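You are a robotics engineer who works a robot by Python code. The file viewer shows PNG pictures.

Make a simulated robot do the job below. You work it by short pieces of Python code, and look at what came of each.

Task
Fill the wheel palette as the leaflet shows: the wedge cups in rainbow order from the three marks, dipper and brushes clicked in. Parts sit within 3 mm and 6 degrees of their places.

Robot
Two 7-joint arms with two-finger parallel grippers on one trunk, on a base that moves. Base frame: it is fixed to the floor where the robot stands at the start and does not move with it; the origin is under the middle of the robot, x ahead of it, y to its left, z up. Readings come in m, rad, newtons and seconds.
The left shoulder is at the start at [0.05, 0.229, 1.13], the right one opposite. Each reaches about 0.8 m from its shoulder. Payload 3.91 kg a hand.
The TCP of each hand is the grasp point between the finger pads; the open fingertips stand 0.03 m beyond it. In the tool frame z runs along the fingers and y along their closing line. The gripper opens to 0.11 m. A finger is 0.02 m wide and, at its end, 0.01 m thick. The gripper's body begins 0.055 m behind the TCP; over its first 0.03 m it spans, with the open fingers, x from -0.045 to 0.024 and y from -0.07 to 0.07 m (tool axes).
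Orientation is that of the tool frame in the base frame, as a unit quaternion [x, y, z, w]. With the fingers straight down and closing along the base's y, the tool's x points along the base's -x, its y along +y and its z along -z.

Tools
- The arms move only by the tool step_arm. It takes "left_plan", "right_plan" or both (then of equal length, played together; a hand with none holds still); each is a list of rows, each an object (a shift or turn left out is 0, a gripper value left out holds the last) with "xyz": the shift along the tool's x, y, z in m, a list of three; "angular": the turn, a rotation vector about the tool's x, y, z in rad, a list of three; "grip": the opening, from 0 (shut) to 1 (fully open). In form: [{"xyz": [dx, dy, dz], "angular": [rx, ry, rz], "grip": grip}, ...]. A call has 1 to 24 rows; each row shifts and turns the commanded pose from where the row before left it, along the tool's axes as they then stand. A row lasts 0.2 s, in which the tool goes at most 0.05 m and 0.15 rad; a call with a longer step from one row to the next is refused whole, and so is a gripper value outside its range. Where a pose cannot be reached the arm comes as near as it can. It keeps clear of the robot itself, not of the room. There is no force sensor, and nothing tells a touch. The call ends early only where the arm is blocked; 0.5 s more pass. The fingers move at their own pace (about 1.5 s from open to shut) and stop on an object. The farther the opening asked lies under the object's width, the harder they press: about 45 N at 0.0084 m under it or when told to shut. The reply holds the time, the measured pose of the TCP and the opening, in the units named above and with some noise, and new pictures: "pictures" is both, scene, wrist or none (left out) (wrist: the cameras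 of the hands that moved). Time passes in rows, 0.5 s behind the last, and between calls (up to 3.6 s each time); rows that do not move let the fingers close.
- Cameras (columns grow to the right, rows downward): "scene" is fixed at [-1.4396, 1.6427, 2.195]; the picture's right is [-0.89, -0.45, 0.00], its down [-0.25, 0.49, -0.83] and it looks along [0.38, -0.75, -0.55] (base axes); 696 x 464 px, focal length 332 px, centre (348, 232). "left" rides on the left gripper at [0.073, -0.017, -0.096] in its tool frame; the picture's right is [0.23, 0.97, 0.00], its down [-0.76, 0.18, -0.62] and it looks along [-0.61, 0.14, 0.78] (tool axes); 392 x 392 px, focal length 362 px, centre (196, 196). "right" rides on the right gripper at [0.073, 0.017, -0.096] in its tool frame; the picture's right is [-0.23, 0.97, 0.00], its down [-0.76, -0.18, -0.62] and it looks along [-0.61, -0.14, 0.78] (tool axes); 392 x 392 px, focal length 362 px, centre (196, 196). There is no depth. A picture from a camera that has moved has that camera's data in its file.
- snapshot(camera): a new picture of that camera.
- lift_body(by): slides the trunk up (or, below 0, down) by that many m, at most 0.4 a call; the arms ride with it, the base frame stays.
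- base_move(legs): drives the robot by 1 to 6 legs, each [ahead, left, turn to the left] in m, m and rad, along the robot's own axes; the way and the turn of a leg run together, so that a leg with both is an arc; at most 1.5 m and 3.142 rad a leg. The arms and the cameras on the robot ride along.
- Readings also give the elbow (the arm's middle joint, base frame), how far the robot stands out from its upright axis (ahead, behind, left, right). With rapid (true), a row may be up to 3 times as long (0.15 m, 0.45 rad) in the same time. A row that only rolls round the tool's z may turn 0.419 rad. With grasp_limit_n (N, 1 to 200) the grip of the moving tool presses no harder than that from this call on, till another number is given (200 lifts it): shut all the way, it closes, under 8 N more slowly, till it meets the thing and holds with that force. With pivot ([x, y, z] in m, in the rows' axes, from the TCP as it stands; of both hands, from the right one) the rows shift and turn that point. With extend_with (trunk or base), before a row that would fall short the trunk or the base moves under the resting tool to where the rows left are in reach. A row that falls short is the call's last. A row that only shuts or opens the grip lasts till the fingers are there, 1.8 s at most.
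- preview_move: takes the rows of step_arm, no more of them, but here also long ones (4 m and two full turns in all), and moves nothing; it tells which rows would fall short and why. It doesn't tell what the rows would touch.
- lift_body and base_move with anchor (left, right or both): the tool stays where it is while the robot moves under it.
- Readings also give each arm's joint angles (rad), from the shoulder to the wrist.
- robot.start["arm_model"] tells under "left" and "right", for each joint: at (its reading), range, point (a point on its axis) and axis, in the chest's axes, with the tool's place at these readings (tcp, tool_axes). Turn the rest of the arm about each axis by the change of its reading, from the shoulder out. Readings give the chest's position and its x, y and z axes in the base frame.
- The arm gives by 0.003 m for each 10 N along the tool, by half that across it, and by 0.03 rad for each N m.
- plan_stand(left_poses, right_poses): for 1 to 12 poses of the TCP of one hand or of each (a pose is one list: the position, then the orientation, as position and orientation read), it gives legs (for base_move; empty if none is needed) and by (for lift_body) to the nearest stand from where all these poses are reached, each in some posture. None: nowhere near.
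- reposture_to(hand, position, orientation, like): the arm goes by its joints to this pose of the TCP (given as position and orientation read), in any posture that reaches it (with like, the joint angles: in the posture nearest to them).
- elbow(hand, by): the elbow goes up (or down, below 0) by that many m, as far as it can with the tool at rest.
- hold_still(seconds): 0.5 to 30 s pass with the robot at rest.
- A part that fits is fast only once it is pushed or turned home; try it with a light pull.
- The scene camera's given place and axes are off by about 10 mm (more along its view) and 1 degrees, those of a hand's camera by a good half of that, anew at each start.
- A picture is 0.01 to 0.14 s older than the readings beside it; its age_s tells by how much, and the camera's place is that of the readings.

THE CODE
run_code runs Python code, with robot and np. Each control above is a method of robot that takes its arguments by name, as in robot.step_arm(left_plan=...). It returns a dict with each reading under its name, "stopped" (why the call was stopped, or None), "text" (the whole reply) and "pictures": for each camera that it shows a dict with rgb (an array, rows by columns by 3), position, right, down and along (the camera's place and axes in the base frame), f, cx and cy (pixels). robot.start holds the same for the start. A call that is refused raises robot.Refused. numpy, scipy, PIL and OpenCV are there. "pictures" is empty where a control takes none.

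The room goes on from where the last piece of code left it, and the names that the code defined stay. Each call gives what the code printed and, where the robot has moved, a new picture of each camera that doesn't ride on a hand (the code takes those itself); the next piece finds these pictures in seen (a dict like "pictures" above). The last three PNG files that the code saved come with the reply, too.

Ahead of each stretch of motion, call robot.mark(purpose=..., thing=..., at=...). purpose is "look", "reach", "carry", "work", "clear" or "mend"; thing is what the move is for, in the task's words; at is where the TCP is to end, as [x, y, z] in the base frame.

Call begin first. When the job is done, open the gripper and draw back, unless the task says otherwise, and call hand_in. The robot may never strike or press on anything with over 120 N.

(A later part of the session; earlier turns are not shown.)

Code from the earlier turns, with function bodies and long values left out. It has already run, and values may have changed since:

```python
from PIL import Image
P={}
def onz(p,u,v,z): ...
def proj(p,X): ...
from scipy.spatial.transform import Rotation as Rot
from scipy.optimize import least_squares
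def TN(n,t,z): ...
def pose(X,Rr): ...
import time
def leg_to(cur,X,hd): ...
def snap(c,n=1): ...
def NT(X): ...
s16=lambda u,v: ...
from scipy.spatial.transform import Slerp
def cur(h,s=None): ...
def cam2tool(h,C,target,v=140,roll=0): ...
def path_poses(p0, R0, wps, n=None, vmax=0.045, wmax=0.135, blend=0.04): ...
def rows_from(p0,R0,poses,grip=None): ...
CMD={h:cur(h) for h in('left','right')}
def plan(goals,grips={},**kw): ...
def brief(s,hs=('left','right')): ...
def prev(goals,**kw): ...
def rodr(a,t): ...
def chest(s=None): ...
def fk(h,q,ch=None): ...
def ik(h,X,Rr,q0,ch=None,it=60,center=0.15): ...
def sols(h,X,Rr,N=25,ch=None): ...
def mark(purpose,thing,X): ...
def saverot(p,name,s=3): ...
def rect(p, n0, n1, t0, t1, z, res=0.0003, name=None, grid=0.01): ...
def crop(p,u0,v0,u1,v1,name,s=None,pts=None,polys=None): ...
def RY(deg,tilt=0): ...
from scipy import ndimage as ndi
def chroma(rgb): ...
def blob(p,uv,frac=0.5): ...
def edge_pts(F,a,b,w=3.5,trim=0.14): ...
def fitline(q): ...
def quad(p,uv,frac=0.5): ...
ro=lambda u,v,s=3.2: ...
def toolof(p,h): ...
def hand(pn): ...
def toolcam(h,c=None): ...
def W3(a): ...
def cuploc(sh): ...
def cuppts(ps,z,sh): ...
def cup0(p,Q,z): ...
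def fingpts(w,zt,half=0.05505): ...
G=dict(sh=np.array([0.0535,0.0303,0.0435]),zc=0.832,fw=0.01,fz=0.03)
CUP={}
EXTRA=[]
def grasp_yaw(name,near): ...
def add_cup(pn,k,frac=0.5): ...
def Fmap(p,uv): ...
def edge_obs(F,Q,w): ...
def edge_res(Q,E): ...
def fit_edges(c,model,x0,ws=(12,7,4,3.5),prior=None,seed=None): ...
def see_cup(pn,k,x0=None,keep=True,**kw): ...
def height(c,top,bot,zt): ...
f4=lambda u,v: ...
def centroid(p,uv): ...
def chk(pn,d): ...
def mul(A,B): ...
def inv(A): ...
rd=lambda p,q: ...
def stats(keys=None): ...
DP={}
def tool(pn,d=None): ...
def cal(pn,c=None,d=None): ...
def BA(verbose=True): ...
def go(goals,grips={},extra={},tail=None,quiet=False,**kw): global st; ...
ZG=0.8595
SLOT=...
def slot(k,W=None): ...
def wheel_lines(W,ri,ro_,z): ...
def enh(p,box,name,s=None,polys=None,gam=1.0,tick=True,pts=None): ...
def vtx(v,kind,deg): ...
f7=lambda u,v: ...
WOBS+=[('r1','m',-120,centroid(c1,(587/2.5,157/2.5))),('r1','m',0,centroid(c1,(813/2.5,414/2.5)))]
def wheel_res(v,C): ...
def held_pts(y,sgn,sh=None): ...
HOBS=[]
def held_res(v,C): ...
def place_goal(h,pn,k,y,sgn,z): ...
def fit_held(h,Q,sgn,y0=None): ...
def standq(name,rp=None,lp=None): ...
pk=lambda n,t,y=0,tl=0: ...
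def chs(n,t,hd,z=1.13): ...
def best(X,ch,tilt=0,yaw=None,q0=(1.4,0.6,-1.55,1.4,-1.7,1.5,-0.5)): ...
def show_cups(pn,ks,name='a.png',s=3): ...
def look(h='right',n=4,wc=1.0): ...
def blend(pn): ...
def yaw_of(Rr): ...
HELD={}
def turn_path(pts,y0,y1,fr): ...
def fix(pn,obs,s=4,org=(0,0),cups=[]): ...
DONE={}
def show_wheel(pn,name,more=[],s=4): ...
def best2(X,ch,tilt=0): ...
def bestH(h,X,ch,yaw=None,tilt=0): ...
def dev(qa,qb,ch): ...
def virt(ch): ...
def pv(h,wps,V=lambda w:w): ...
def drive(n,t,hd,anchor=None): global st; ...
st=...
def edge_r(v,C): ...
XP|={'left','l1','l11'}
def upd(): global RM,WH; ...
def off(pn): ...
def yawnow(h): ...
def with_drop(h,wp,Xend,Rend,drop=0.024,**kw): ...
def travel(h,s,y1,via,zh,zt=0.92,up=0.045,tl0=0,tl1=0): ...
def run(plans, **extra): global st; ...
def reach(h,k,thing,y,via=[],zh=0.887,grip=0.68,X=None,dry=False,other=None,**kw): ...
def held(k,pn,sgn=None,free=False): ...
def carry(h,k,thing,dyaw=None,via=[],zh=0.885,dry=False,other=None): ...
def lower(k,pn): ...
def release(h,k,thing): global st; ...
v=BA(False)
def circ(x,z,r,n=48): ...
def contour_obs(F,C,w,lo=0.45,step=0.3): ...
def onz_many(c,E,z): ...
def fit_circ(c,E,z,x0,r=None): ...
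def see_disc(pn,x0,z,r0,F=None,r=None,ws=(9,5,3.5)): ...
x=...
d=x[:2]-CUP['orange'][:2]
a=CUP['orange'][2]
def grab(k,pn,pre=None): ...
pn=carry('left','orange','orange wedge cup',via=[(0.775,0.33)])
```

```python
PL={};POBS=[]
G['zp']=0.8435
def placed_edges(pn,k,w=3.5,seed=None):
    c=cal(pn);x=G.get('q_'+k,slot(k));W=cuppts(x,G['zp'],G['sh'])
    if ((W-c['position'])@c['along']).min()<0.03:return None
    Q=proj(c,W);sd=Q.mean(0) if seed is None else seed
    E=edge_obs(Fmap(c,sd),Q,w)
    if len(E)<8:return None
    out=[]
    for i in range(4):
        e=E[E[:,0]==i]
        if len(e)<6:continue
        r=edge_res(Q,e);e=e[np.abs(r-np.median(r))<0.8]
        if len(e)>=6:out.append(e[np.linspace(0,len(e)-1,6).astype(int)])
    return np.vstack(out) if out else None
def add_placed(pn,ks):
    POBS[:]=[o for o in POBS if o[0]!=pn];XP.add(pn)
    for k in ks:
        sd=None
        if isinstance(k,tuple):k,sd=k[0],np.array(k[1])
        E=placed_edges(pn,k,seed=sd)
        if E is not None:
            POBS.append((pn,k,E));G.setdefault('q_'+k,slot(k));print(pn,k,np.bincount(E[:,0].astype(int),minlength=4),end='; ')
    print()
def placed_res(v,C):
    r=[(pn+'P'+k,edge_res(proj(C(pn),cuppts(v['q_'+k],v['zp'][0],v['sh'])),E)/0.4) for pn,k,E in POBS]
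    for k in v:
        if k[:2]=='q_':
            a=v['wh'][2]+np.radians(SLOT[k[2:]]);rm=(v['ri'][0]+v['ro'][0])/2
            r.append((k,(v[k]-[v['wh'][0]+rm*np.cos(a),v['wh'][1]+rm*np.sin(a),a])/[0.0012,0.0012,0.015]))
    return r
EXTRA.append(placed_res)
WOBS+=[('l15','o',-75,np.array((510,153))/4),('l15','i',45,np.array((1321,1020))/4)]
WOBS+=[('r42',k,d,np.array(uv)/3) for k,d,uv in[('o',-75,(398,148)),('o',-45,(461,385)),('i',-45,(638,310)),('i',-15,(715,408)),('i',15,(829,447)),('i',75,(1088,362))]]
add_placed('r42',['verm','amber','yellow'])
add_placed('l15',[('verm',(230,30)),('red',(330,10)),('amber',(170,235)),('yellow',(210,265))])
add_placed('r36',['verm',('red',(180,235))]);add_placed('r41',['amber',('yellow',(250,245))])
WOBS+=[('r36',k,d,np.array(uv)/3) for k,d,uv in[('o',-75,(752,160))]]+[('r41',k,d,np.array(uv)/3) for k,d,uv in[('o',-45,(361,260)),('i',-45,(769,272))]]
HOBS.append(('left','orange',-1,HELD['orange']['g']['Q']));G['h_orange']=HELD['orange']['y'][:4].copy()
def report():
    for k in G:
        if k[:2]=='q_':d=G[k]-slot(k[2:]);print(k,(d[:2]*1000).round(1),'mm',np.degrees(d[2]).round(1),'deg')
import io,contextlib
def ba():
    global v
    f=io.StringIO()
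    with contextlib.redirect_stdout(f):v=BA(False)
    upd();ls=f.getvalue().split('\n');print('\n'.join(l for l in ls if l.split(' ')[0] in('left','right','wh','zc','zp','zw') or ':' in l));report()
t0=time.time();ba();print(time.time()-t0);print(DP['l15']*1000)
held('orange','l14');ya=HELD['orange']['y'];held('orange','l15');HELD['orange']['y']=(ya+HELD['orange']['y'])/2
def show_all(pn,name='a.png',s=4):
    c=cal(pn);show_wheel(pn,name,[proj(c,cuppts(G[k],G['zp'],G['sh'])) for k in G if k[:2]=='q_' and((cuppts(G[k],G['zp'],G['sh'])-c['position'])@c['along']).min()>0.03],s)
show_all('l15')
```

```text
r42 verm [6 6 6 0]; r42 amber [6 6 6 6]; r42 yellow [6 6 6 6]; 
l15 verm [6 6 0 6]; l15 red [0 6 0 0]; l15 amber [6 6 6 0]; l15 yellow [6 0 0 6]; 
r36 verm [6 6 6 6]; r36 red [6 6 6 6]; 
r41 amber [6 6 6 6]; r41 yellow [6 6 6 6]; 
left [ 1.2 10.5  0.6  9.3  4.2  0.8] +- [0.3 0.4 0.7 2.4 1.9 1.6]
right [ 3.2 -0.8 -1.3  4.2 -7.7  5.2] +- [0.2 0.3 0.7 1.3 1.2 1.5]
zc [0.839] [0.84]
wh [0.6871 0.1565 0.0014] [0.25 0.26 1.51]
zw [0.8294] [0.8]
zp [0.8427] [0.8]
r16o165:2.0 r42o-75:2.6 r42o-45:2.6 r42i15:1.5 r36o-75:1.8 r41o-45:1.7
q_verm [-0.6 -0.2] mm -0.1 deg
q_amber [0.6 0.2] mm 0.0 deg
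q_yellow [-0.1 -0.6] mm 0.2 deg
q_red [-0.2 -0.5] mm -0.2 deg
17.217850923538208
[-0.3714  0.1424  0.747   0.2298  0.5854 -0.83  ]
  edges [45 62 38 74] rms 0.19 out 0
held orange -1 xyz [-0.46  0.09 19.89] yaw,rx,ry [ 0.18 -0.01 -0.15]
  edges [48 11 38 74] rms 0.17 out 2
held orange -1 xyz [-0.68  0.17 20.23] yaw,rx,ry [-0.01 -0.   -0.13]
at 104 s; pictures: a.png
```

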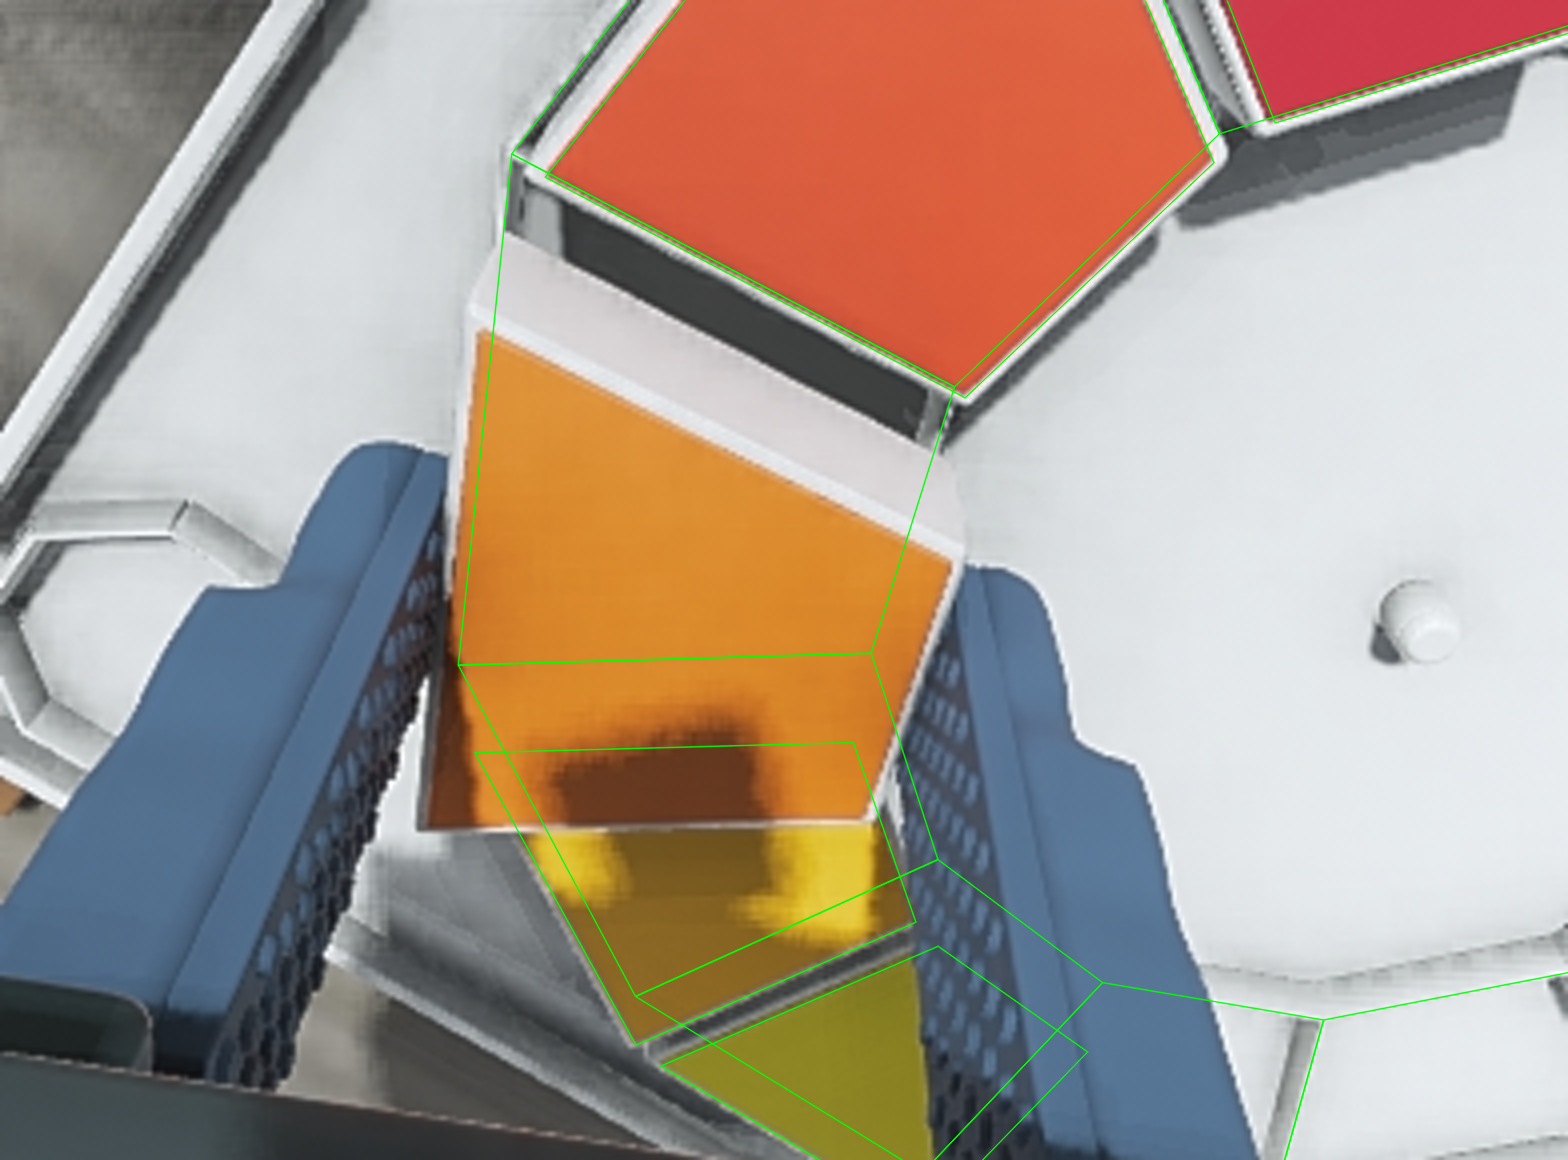

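```python
pn,ok=lower('orange','l15')
if ok:pn=release('left','orange','orange wedge cup')
a=rect(cal('left'),0.58,0.72,0.33,0.47,G['zc'],res=0.0003)
b=rect(cal('l11'),0.68,0.82,0.42,0.56,G['zc'],res=0.0003);c_=rect(cal('l12'),0.68,0.82,0.42,0.56,G['zc'],res=0.0003)
Image.fromarray(np.hstack([a[:466,:466],b[:466,:466],c_[:466,:466]])).save('b.png')
```

```text
cup off slot by [-0.7 -0.3] mm -0.37 deg; top z [0.8657 0.8658 0.8658 0.8658]
z cmd 0.863
left NT [0.7323 0.0784 0.8682] err [-0.3544  0.835   5.1821] rot err [ 0.24 -0.21  0.12] w 0.0464 j [1.223, 0.152, -1.316, 1.365, 1.187, -1.689, 1.871] elb [0.6487 0.3635 1.0296]
t 105.2 stopped None chest z 1.131
l16 pic [-0.9  1.6  4.3] [ 0.34 -0.31  0.1 ] read [-0.   0.9  5.2] [ 0.14 -0.28  0.12]
  edges [51 24 39 74] rms 0.20 out 4
held orange -1 xyz [-0.3   0.15 19.84] yaw,rx,ry [-0.02 -0.01 -1.64]
slip px 1.5
at 105 s; pictures: scene, a.png, b.png
```

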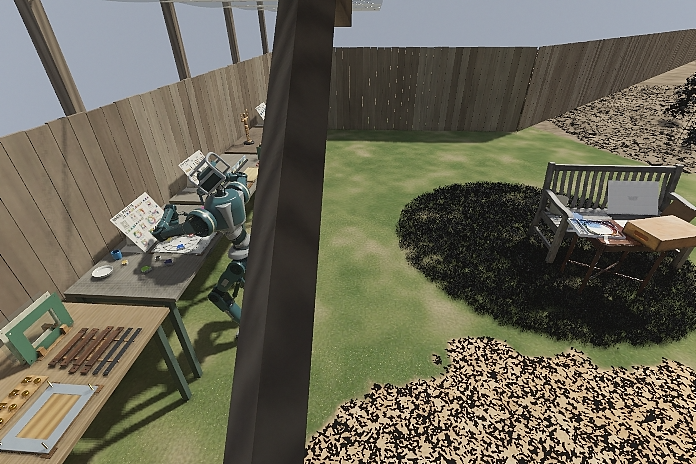

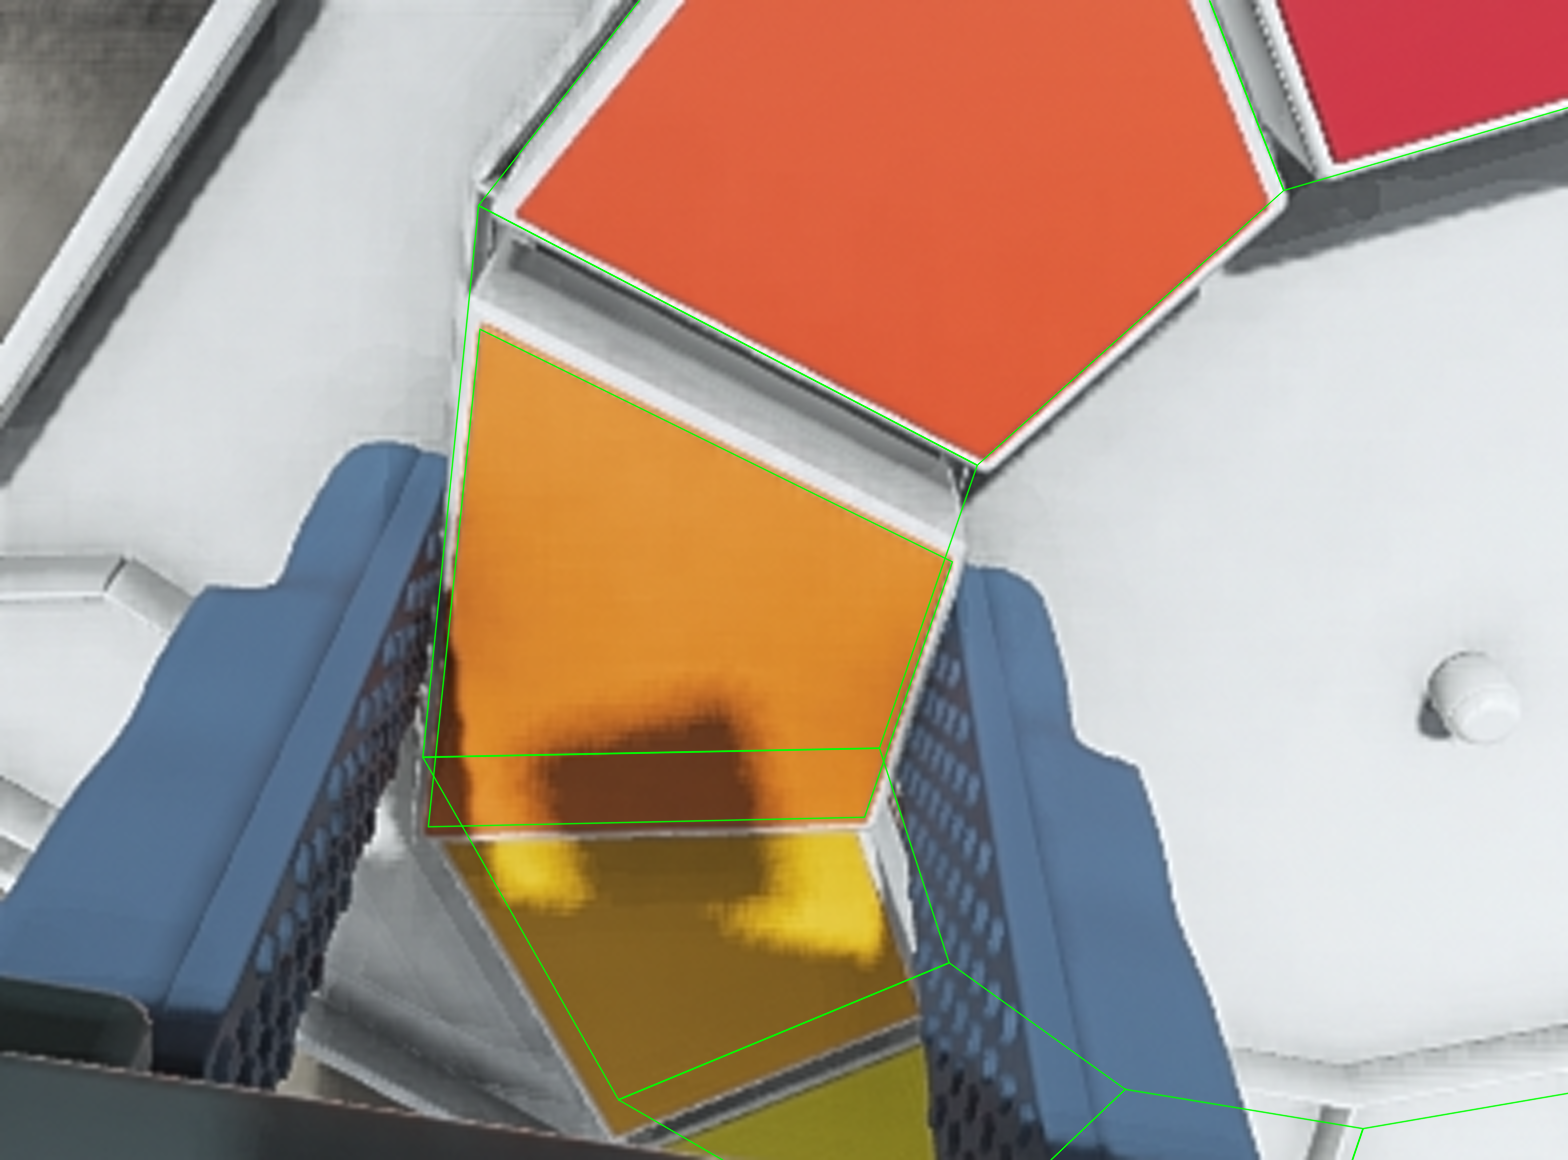

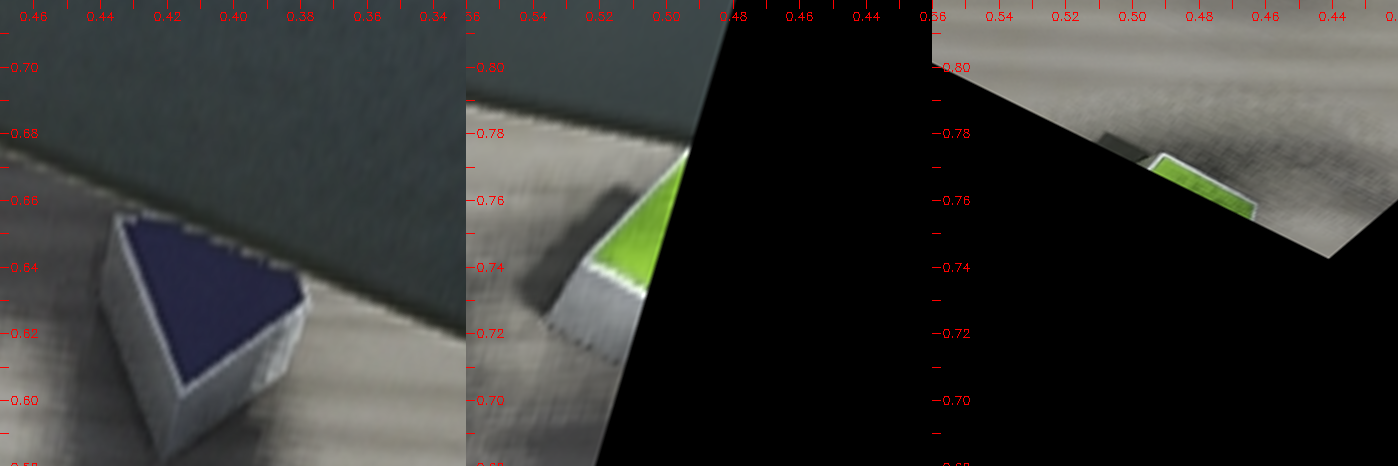

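```python
def fix(pn,obs=[],ks=[],s=4):
    ob=[(k,dg,np.array(uv)/s) for k,dg,uv in obs]
    WOBS[:]=[w for w in WOBS if w[0]!=pn]+[(pn,k,dg,uv) for k,dg,uv in ob];XP.add(pn)
    for it in range(2 if ks else 1):
        Es=[]
        for k in ks:
            sd=None
            if isinstance(k,tuple):k,sd=k[0],np.array(k[1])/s
            E=placed_edges(pn,k,w=8 if it==0 else 3.5,seed=sd)
            if E is not None:Es.append((k,E))
        def f(d):
            c=cal(pn,None,d)
            return np.concatenate([(proj(c,vtx(G,k,dg))-uv)/0.5 for k,dg,uv in ob]+[edge_res(proj(c,cuppts(G.get('q_'+k,slot(k)),G['zp'],G['sh'])),E)/(0.5 if 'q_'+k in G else 3) for k,E in Es]+[d[:3]/0.001,d[3:]/0.0015])
        o=least_squares(f,DP.get(pn,np.zeros(6)),x_scale=0.001,loss='soft_l1',f_scale=2);DP[pn]=o.x
    print('pose fix',(NT(o.x[:3])*1000).round(2),np.degrees(o.x[3:]).round(2),'res px',(o.fun[:2*len(ob)]*0.5).round(1),'edges',[(k,len(E)) for k,E in Es],(np.sqrt(np.mean(o.fun[2*len(ob):-6]**2))*0.5).round(2) if Es else '')
fix('l16',[('o',-75,(480,186)),('i',45,(1355,1106))],[('verm',(900,200)),('red',(1400,60)),('amber',(700,1000)),('yellow',(850,1130))])
held('orange','l16',free=True)
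gq=place_goal('left','l16','orange',HELD['orange']['y'],-1,0.863)
Xp,Rt=tool('l16');print(NT(Xp),NT(CMD['left'][0]),NT(tool('l15')[0]))
s=slot('orange');d=NT(held_pts(HELD['orange']['y'],-1)@Rt.T+Xp).mean(0)[:2]-s[:2];print('radial',d@[np.cos(s[2]),np.sin(s[2])],'tangential',d@[-np.sin(s[2]),np.cos(s[2])])
show_all('l16')
```

```text
pose fix [0.22 0.88 3.14] [0.03 0.06 0.02] res px [-0.6 -0.1 -0.5  0.2] edges [('verm', 24), ('red', 12), ('amber', 24), ('yellow', 6)] 0.84
  edges [51 24 39 74] rms 0.19 out 6
held orange -1 xyz [-0.37  0.15 20.  ] yaw,rx,ry [-0.23 -0.47 -1.76]
cup off slot by [0.2 1.1] mm 0.46 deg; top z [0.847  0.8487 0.8488 0.8478]
[0.7323 0.0789 0.8681] [0.7323 0.0775 0.863 ] [0.7313 0.0775 0.8858]
radial -0.0008256873800387663 tangential 0.0006958516132899533
at 105 s; pictures: a.png
```

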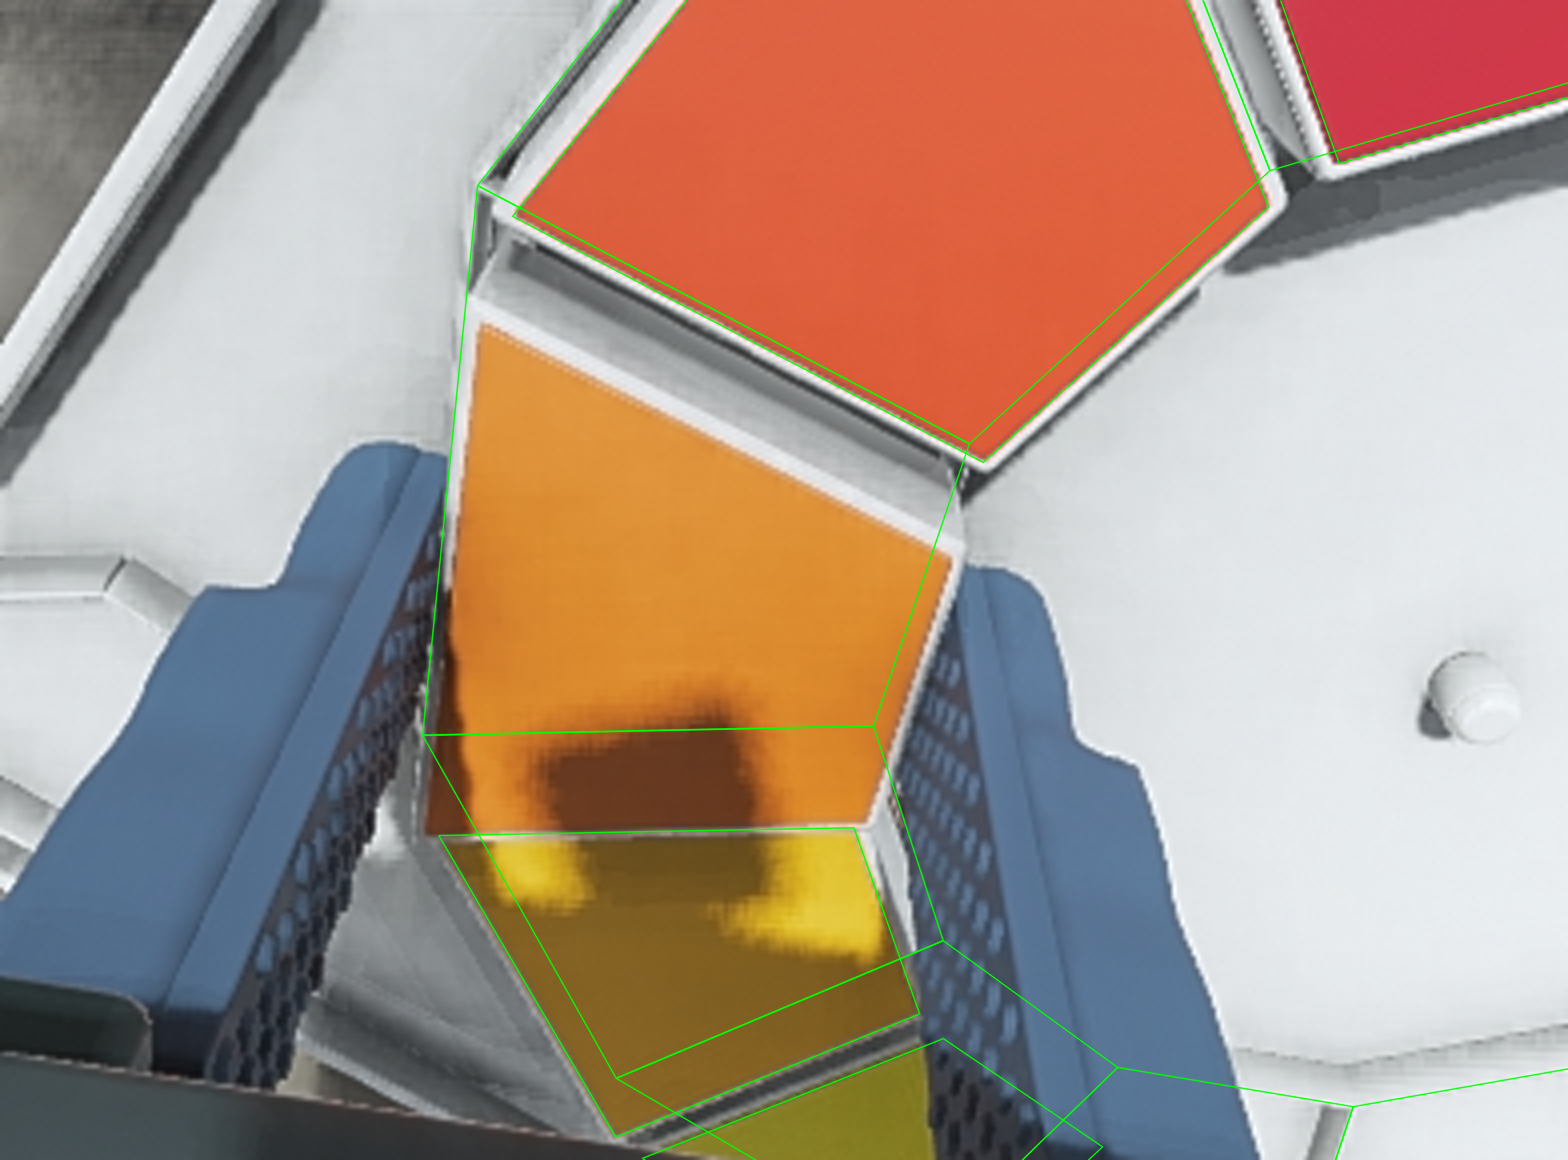

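```python
Xn=CMD['left'][0]+TN(-0.0004,-0.0014,0);Rn=Rot.from_euler('z',np.radians(-0.3))*CMD['left'][1]
mark('mend','orange wedge cup',Xn)
Xu=Xn.copy();Xu[2]=0.8705
go({'left':[(Xu,Rn)]},vmax=0.008)
pn=look('left',wc=3)
fix(pn,[],[('verm',(900,200)),('red',(1400,60)),('amber',(700,1000))])
held('orange',pn,free=True)
def offs(pn,k):
    Xp,Rt=tool(pn);s=slot(k);y=HELD[k]['y'];W=held_pts(y,HELD[k]['sgn']);Wb=W+Rot.from_rotvec([y[4],y[5],y[3]]).apply([0,0,0.0185])
    B=NT(Wb@Rt.T+Xp);d=B.mean(0)[:2]-s[:2];e=B[0]+B[1]-B[2]-B[3]
    print('bottom: radial %.2f tangential %.2f mm, turn %.2f deg, z'%(1000*d@[np.cos(s[2]),np.sin(s[2])],1000*d@[-np.sin(s[2]),np.cos(s[2])],np.degrees((np.arctan2(e[1],e[0])-s[2]+np.pi)%(2*np.pi)-np.pi)),B[:,2]);return d
offs(pn,'orange');show_all(pn)
```

```text
left NT [0.7328 0.0778 0.8699] err [ 0.173   1.8808 -0.6   ] rot err [ 0.09 -0.15  0.31] w 0.046 j [1.225, 0.152, -1.309, 1.368, 1.192, -1.693, 1.871] elb [0.6487 0.3635 1.0296]
t 105.9 stopped None chest z 1.13
l17 pic [ 0.8  1.1 -1.7] [-0.05 -0.01  0.23] read [ 0.9  1.7 -0.6] [ 0.02 -0.18  0.31]
pose fix [ 0.22  1.23 -1.23] [-0.07  0.13  0.1 ] res px [] edges [('verm', 24), ('red', 12), ('amber', 24)] 0.93
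  edges [49 24 40 74] rms 0.14 out 7
held orange -1 xyz [-0.23  0.12 19.77] yaw,rx,ry [-0.29 -0.58 -2.81]
bottom: radial -0.07 tangential 0.91 mm, turn 0.39 deg, z [0.8291 0.8316 0.8315 0.8301]
at 106 s; pictures: scene, a.png
```

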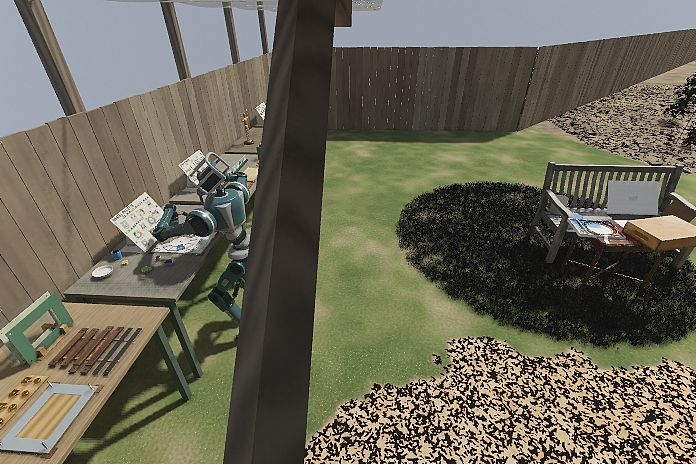

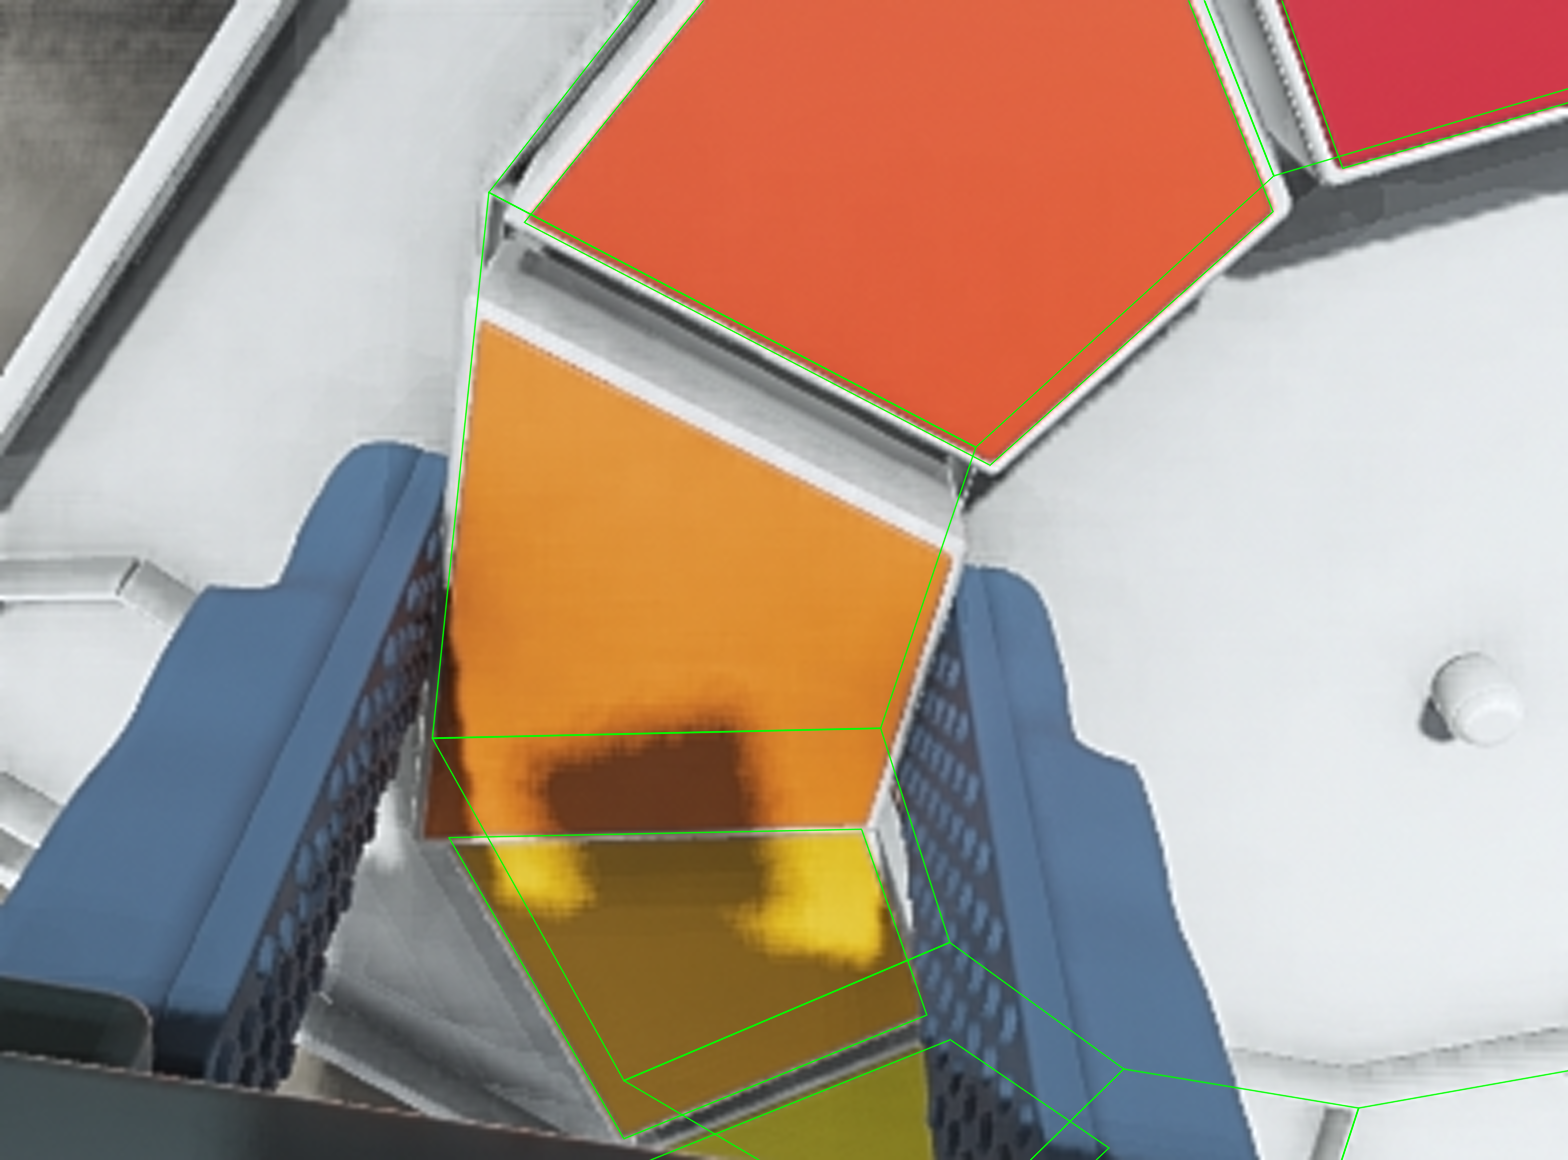

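```python
def level_goal(h,pn,k,zb,bias=(0,0)):
    # command that puts the cup level, with its bottom at zb over its slot (bias: radial, tangential)
    Xp,Rt=tool(pn);Tt=(Xp,Rot.from_matrix(Rt));y=HELD[k]['y'];sg=HELD[k]['sgn'];s=slot(k)
    Rh=Rot.from_rotvec([0,y[5],y[3]]);Th=(y[:3]+Rh.apply([0,0,0.0185]),Rh)
    er=np.array([np.cos(s[2]),np.sin(s[2])]);et=np.array([-er[1],er[0]])
    Tg=mul((TN(*(s[:2]+bias[0]*er+bias[1]*et),zb),RY(np.degrees(s[2])-90*sg)),inv(Th))
    return Tg[0]+CMD[h][0]-Xp,(CMD[h][1]*Tt[1].inv())*Tg[1]
gq=level_goal('left',pn,'orange',0.8245,(-0.0002,-0.0003));print(NT(gq[0]-CMD['left'][0])*1000,np.degrees((gq[1]*CMD['left'][1].inv()).as_rotvec()))
gq[0][2]=max(gq[0][2],0.8635)
mid=gq[0].copy();mid[2]=CMD['left'][0][2]-0.0005
go({'left':[(mid,Slerp([0,1],Rot.concatenate([CMD['left'][1],gq[1]]))(0.7)),gq]},vmax=0.003,wmax=0.02,blend=0)
pn=look('left',wc=3)
fix(pn,[],[('verm',(900,200)),('red',(1400,60)),('amber',(700,1000))])
held('orange',pn,free=True);offs(pn,'orange');show_all(pn)
```

```text
[ 0.309   0.5864 -6.0509] [-2.1405  1.5827 -0.3808]
left NT [0.7324 0.0766 0.8646] err [0.2149 0.0205 0.1509] rot err [ 0.24 -0.29  0.18] w 0.046 j [1.21, 0.157, -1.295, 1.347, 1.213, -1.681, 1.838] elb [0.6448 0.3692 1.026 ]
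t 107.1 stopped None chest z 1.1301
l18 pic [-0.3  1.7 -1.5] [ 0.26 -0.15  0.39] read [ 0.2 -0.1  0.2] [ 0.11 -0.36  0.18]
pose fix [0.61 1.37 1.43] [-0.04  0.04  0.16] res px [] edges [('verm', 24), ('red', 12), ('amber', 24)] 0.33
  edges [57 54 39 75] rms 0.27 out 4
held orange -1 xyz [-0.35  0.07 19.99] yaw,rx,ry [-0.7  -2.18 -3.17]
bottom: radial -0.76 tangential 0.06 mm, turn 0.44 deg, z [0.8261 0.8266 0.8281 0.8278]
at 107 s; pictures: scene, a.png
```

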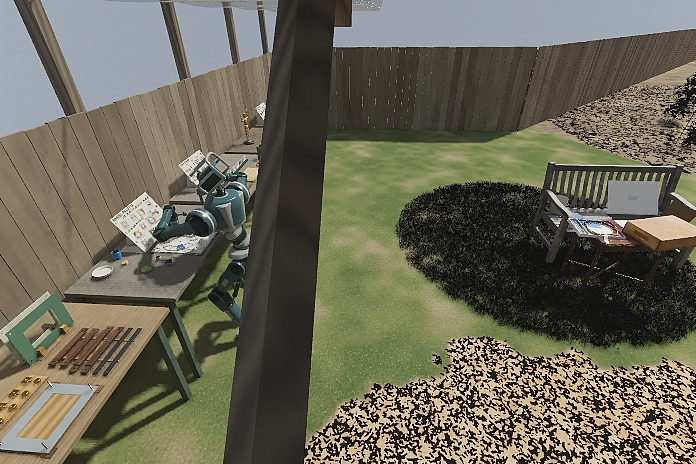

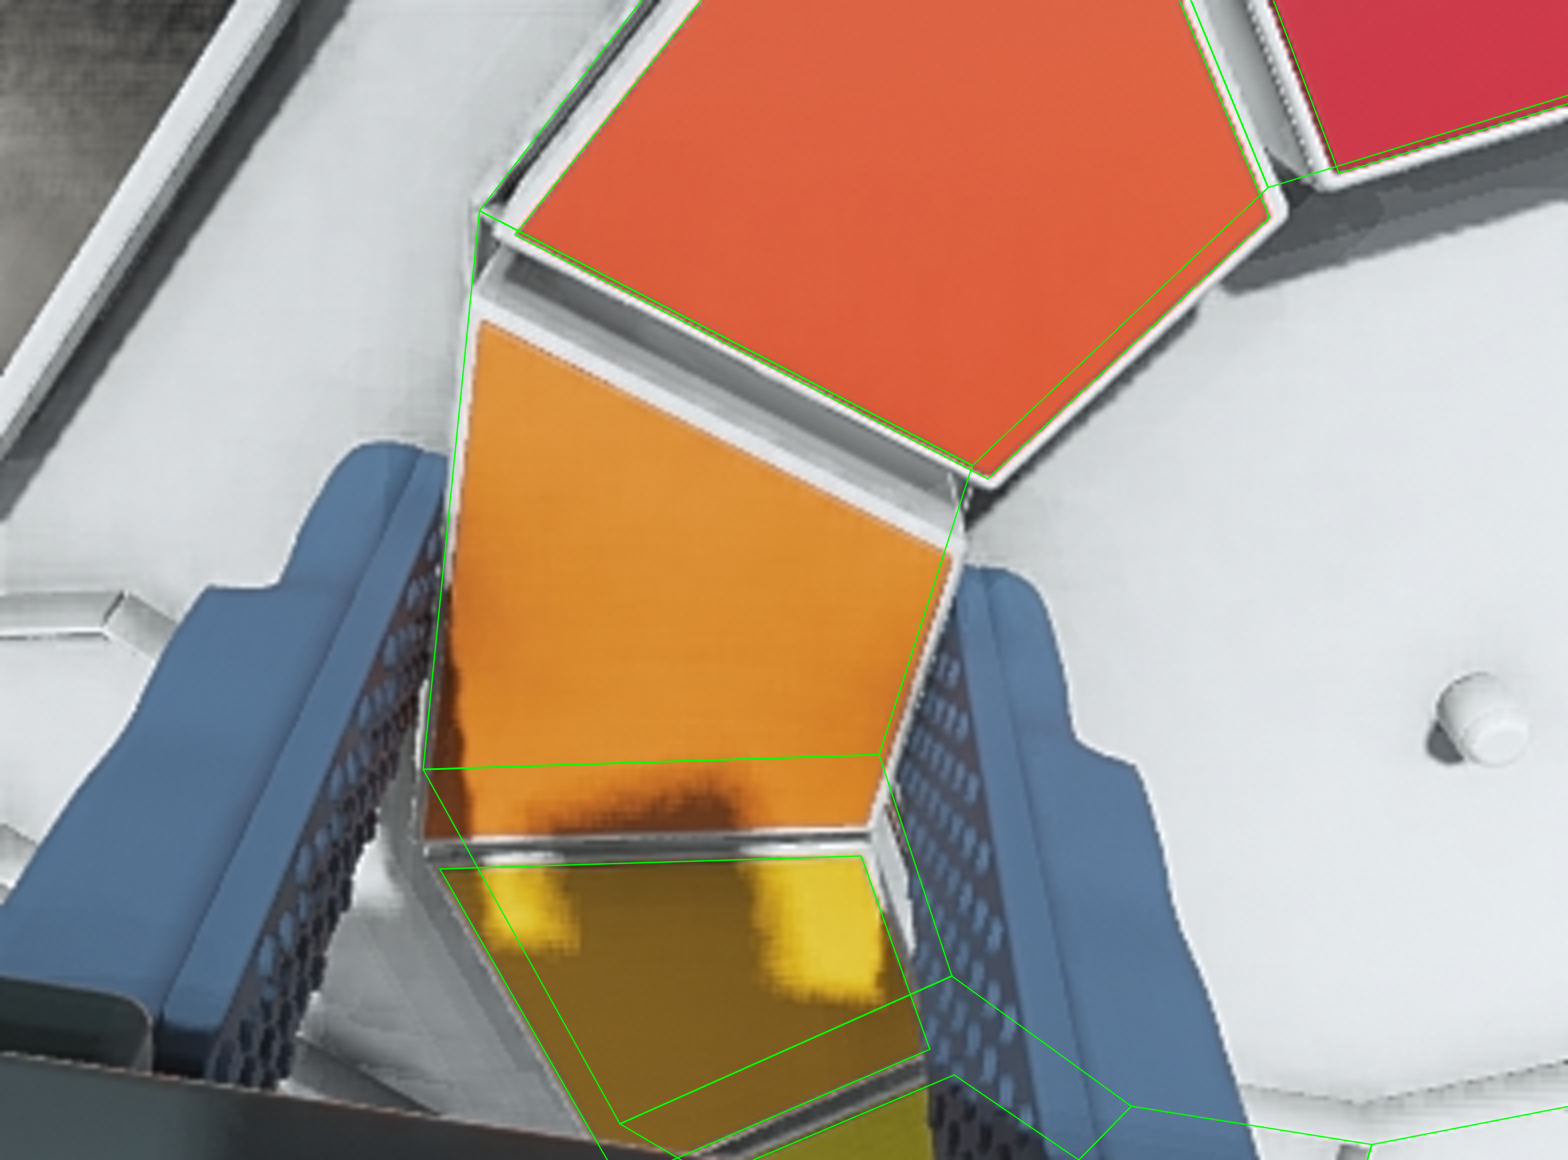

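```python
def release(h,k,thing,ks=[],obs=[]):
    global st
    mark('clear',thing,CMD[h][0]+[0,0,0.05])
    st=robot.step_arm(**{h+'_plan':[{'grip':0.53}]})
    p2=look(h,wc=3)
    if ks or obs:fix(p2,obs,ks)
    H0=HELD[k];held(k,p2,free=True);Hh=HELD[k];print('shift px',np.abs(Hh['Q']-H0['Q']).max().round(1))
    Xp,Rt=tool(p2);W=NT(held_pts(Hh['y'],Hh['sgn'])@Rt.T+Xp);print('rest: off slot',((W.mean(0)[:2]-slot(k)[:2])*1000).round(1),'top z',W[:,2]);DONE[k]=p2
    e=W[0]+W[1]-W[2]-W[3];a=slot(k)[2];G['q_'+k]=np.array([*W.mean(0)[:2],a+(np.arctan2(e[1],e[0])-a+np.pi)%(2*np.pi)-np.pi])
    show_all(p2,'rel.png',3)
    assert W[:,2].mean()<0.8452 and np.ptp(W[:,2])<0.0022
    return p2
pn=release('left','orange','orange wedge cup',[('verm',(900,200)),('red',(1400,60)),('amber',(700,1000))])
```

```text
l19 pic [-0.3  1.6 -1.5] [ 0.24 -0.16  0.39] read [ 0.2 -0.1  0.2] [ 0.11 -0.36  0.18]
pose fix [0.49 1.42 0.57] [-0.03  0.03  0.15] res px [] edges [('verm', 24), ('red', 12), ('amber', 24)] 0.31
  edges [72 61 39 73] rms 0.06 out 0
held orange -1 xyz [-0.67  0.25 21.96] yaw,rx,ry [-0.06  0.15 -2.44]
shift px 3.6
rest: off slot [-0.1  0.3] top z [0.8429 0.8428 0.8427 0.8428]
at 108 s; pictures: scene, rel.png
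```

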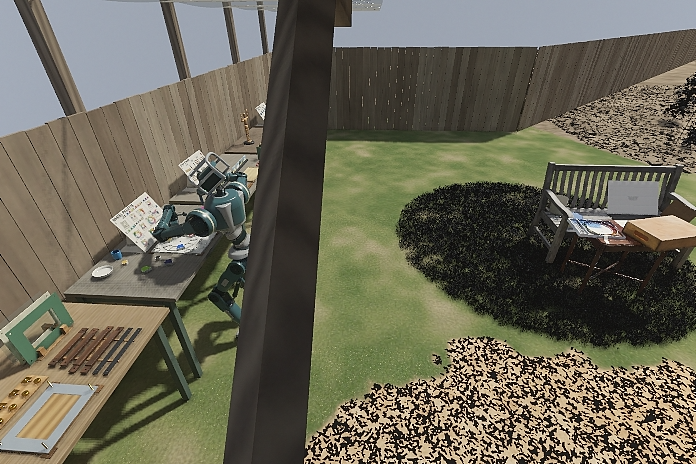

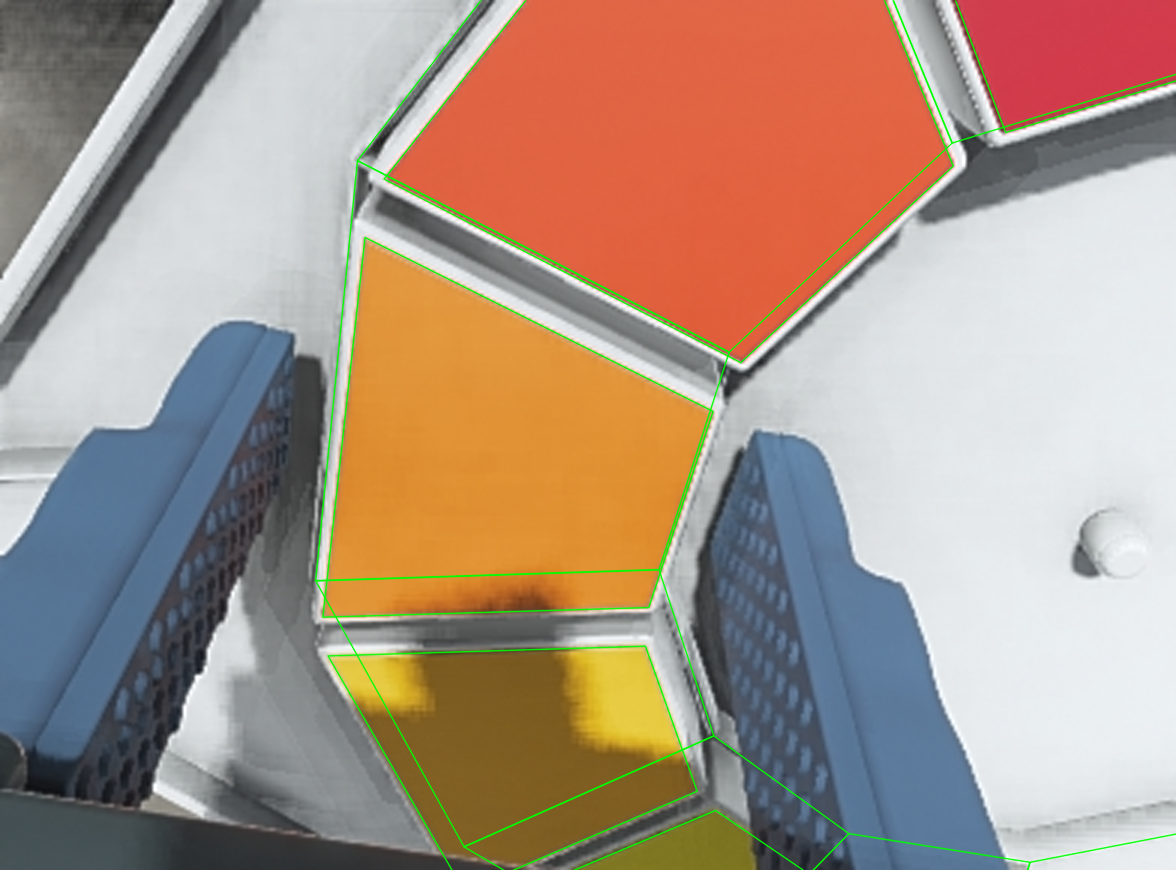

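```python
CUP['navy']=np.array([0.637,0.404,np.radians(111)]);CUP['lime']=np.array([0.746,0.4875,np.radians(151)])
def yawopts(h,k):
    for y in(np.degrees(CUP[k][2])-90,np.degrees(CUP[k][2])-270,np.degrees(CUP[k][2])+90):
        d=((SLOT[k]-np.degrees(CUP[k][2]))+180)%360-180
        a=bestH(h,TN(*CUP[k][:2],0.86),chest(),y);b=bestH(h,TN(*slot(k)[:2],0.86),chest(),y+d)
        print(k,'yaw',round(y),'q',a[1].round(2),round(a[0],2),'turn',round(d),b[1].round(2),round(b[0],2))
yawopts('left','navy');yawopts('left','lime')
for k in('purple','magenta','green','cyan'):yawopts('right',k)
```

```text
navy yaw 21 q [ 1.27  1.33 -1.55  2.27  1.34 -1.41  1.53] 0.24 turn 39 [ 1.29  0.6  -1.56  2.14  1.3  -1.57  2.78] 0.38
navy yaw -159 q [ 1.27  1.33 -1.55  2.27  1.34 -1.41 -1.62] 0.24 turn 39 [ 1.42  0.6  -1.69  2.14  1.35 -1.46 -0.34] 0.38
navy yaw 201 q [ 0.94  1.31 -1.19  2.27  1.3  -1.49  3.  ] -1 turn 39 [ 0.29 -0.4   0.04  2.   -1.24 -2.01  3.  ] -1
lime yaw 61 q [ 1.3   1.3  -1.51  1.8   1.46 -1.4   1.77] 0.61 turn -121 [ 1.42  0.53 -1.61  1.57  1.44 -1.45  0.2 ] 0.55
lime yaw -119 q [ 1.31  1.3  -1.51  1.8   1.46 -1.4  -1.37] 0.61 turn -121 [ 1.48  0.52 -1.7   1.57  1.49 -1.4  -2.94] 0.61
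lime yaw 241 q [ 1.14  1.3  -1.32  1.8   1.42 -1.44  3.  ] -1 turn -121 [ 0.8   0.26 -0.68  1.57  0.72 -2.01  3.  ] -1
purple yaw -59 q [ 1.35  1.19 -1.55  1.71 -1.68  1.4  -1.78] 0.6 turn 149 [ 1.63  0.1  -1.89  1.84 -1.59  1.26 -3.  ] -1
purple yaw -239 q [ 1.35  1.19 -1.54  1.71 -1.68  1.41  1.37] 0.6 turn 149 [ 1.48  0.14 -1.74  1.84 -1.71  1.42 -0.05] 0.54
purple yaw 121 q [ 1.51  1.19 -1.75  1.72 -1.63  1.34 -3.  ] -1 turn 149 [ 1.39  0.15 -1.66  1.84 -1.77  1.51 -0.06] 0.5
magenta yaw 41 q [ 1.44  0.86 -1.61  1.06 -1.58  1.4  -3.  ] -1 turn 79 [ 1.67  0.23 -1.93  1.89 -1.59  1.22 -3.  ] -1
magenta yaw -139 q [ 1.41  0.86 -1.56  1.06 -1.61  1.42 -0.71] 0.58 turn 79 [ 1.47  0.28 -1.73  1.89 -1.72  1.43 -0.66] 0.58
magenta yaw 221 q [ 1.39  0.86 -1.52  1.06 -1.63  1.44 -0.71] 0.57 turn 79 [ 1.41  0.29 -1.67  1.89 -1.76  1.48 -0.67] 0.53
green yaw -7 q [ 1.28  1.51 -1.52  1.86 -1.66  1.34 -2.86] 0.66 turn -23 [ 1.43 -0.25 -1.66  1.   -1.66  1.45 -1.55] 0.15
green yaw -187 q [ 1.27  1.51 -1.51  1.86 -1.66  1.34  0.28] 0.65 turn -23 [ 1.43 -0.26 -1.66  1.   -1.66  1.45  1.59] 0.15
green yaw 173 q [ 1.26  1.51 -1.51  1.86 -1.66  1.34  0.28] 0.65 turn -23 [ 1.48 -0.25 -1.73  1.01 -1.58  1.4  -3.  ] -1
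cyan yaw -199 q [ 1.26  1.48 -1.53  2.11 -1.73  1.36  0.79] 0.4 turn -161 [ 0.55 -0.4  -0.59  1.35 -2.86  2.01  3.  ] -1
cyan yaw -379 q [ 1.19  1.48 -1.45  2.11 -1.74  1.36  3.  ] -1 turn -161 [ 1.45 -0.22 -1.69  1.21 -1.65  1.44  1.24] 0.18
cyan yaw -19 q [ 1.27  1.48 -1.53  2.11 -1.73  1.36 -2.35] 0.4 turn -161 [ 1.44 -0.22 -1.68  1.21 -1.67  1.45  1.24] 0.19
at 108 s; pictures: none, as the robot has not moved
```

```python
pn=reach('left','navy','navy wedge cup',21,zh=0.889)
show_cups(pn,['navy']);q=see_cup(pn,'navy',keep=False)
```

```text
turn -9 12 every row is in reach
left NT [0.6362 0.4042 0.8894] err [-0.8108 -0.1041  0.4   ] rot err [-0.02 -0.26  0.41] w 0.0749 j [1.019, 1.333, -1.185, 2.297, 1.374, -1.534, 1.515] elb [0.4899 0.6695 1.0923]
t 110.6 stopped None chest z 1.1327
l20 pic [-1.1  0.5 -1.3] [-0.11 -0.24  0.52] read [-0.8  0.2  0.4] [-0.12 -0.23  0.41]
  edges [62 63 36 53] rms 0.18 out 0
l20 navy [0.6372 0.4049] 110.5 moved [0.1541 0.888 ] -0.5
at 111 s; pictures: scene, a.png
```

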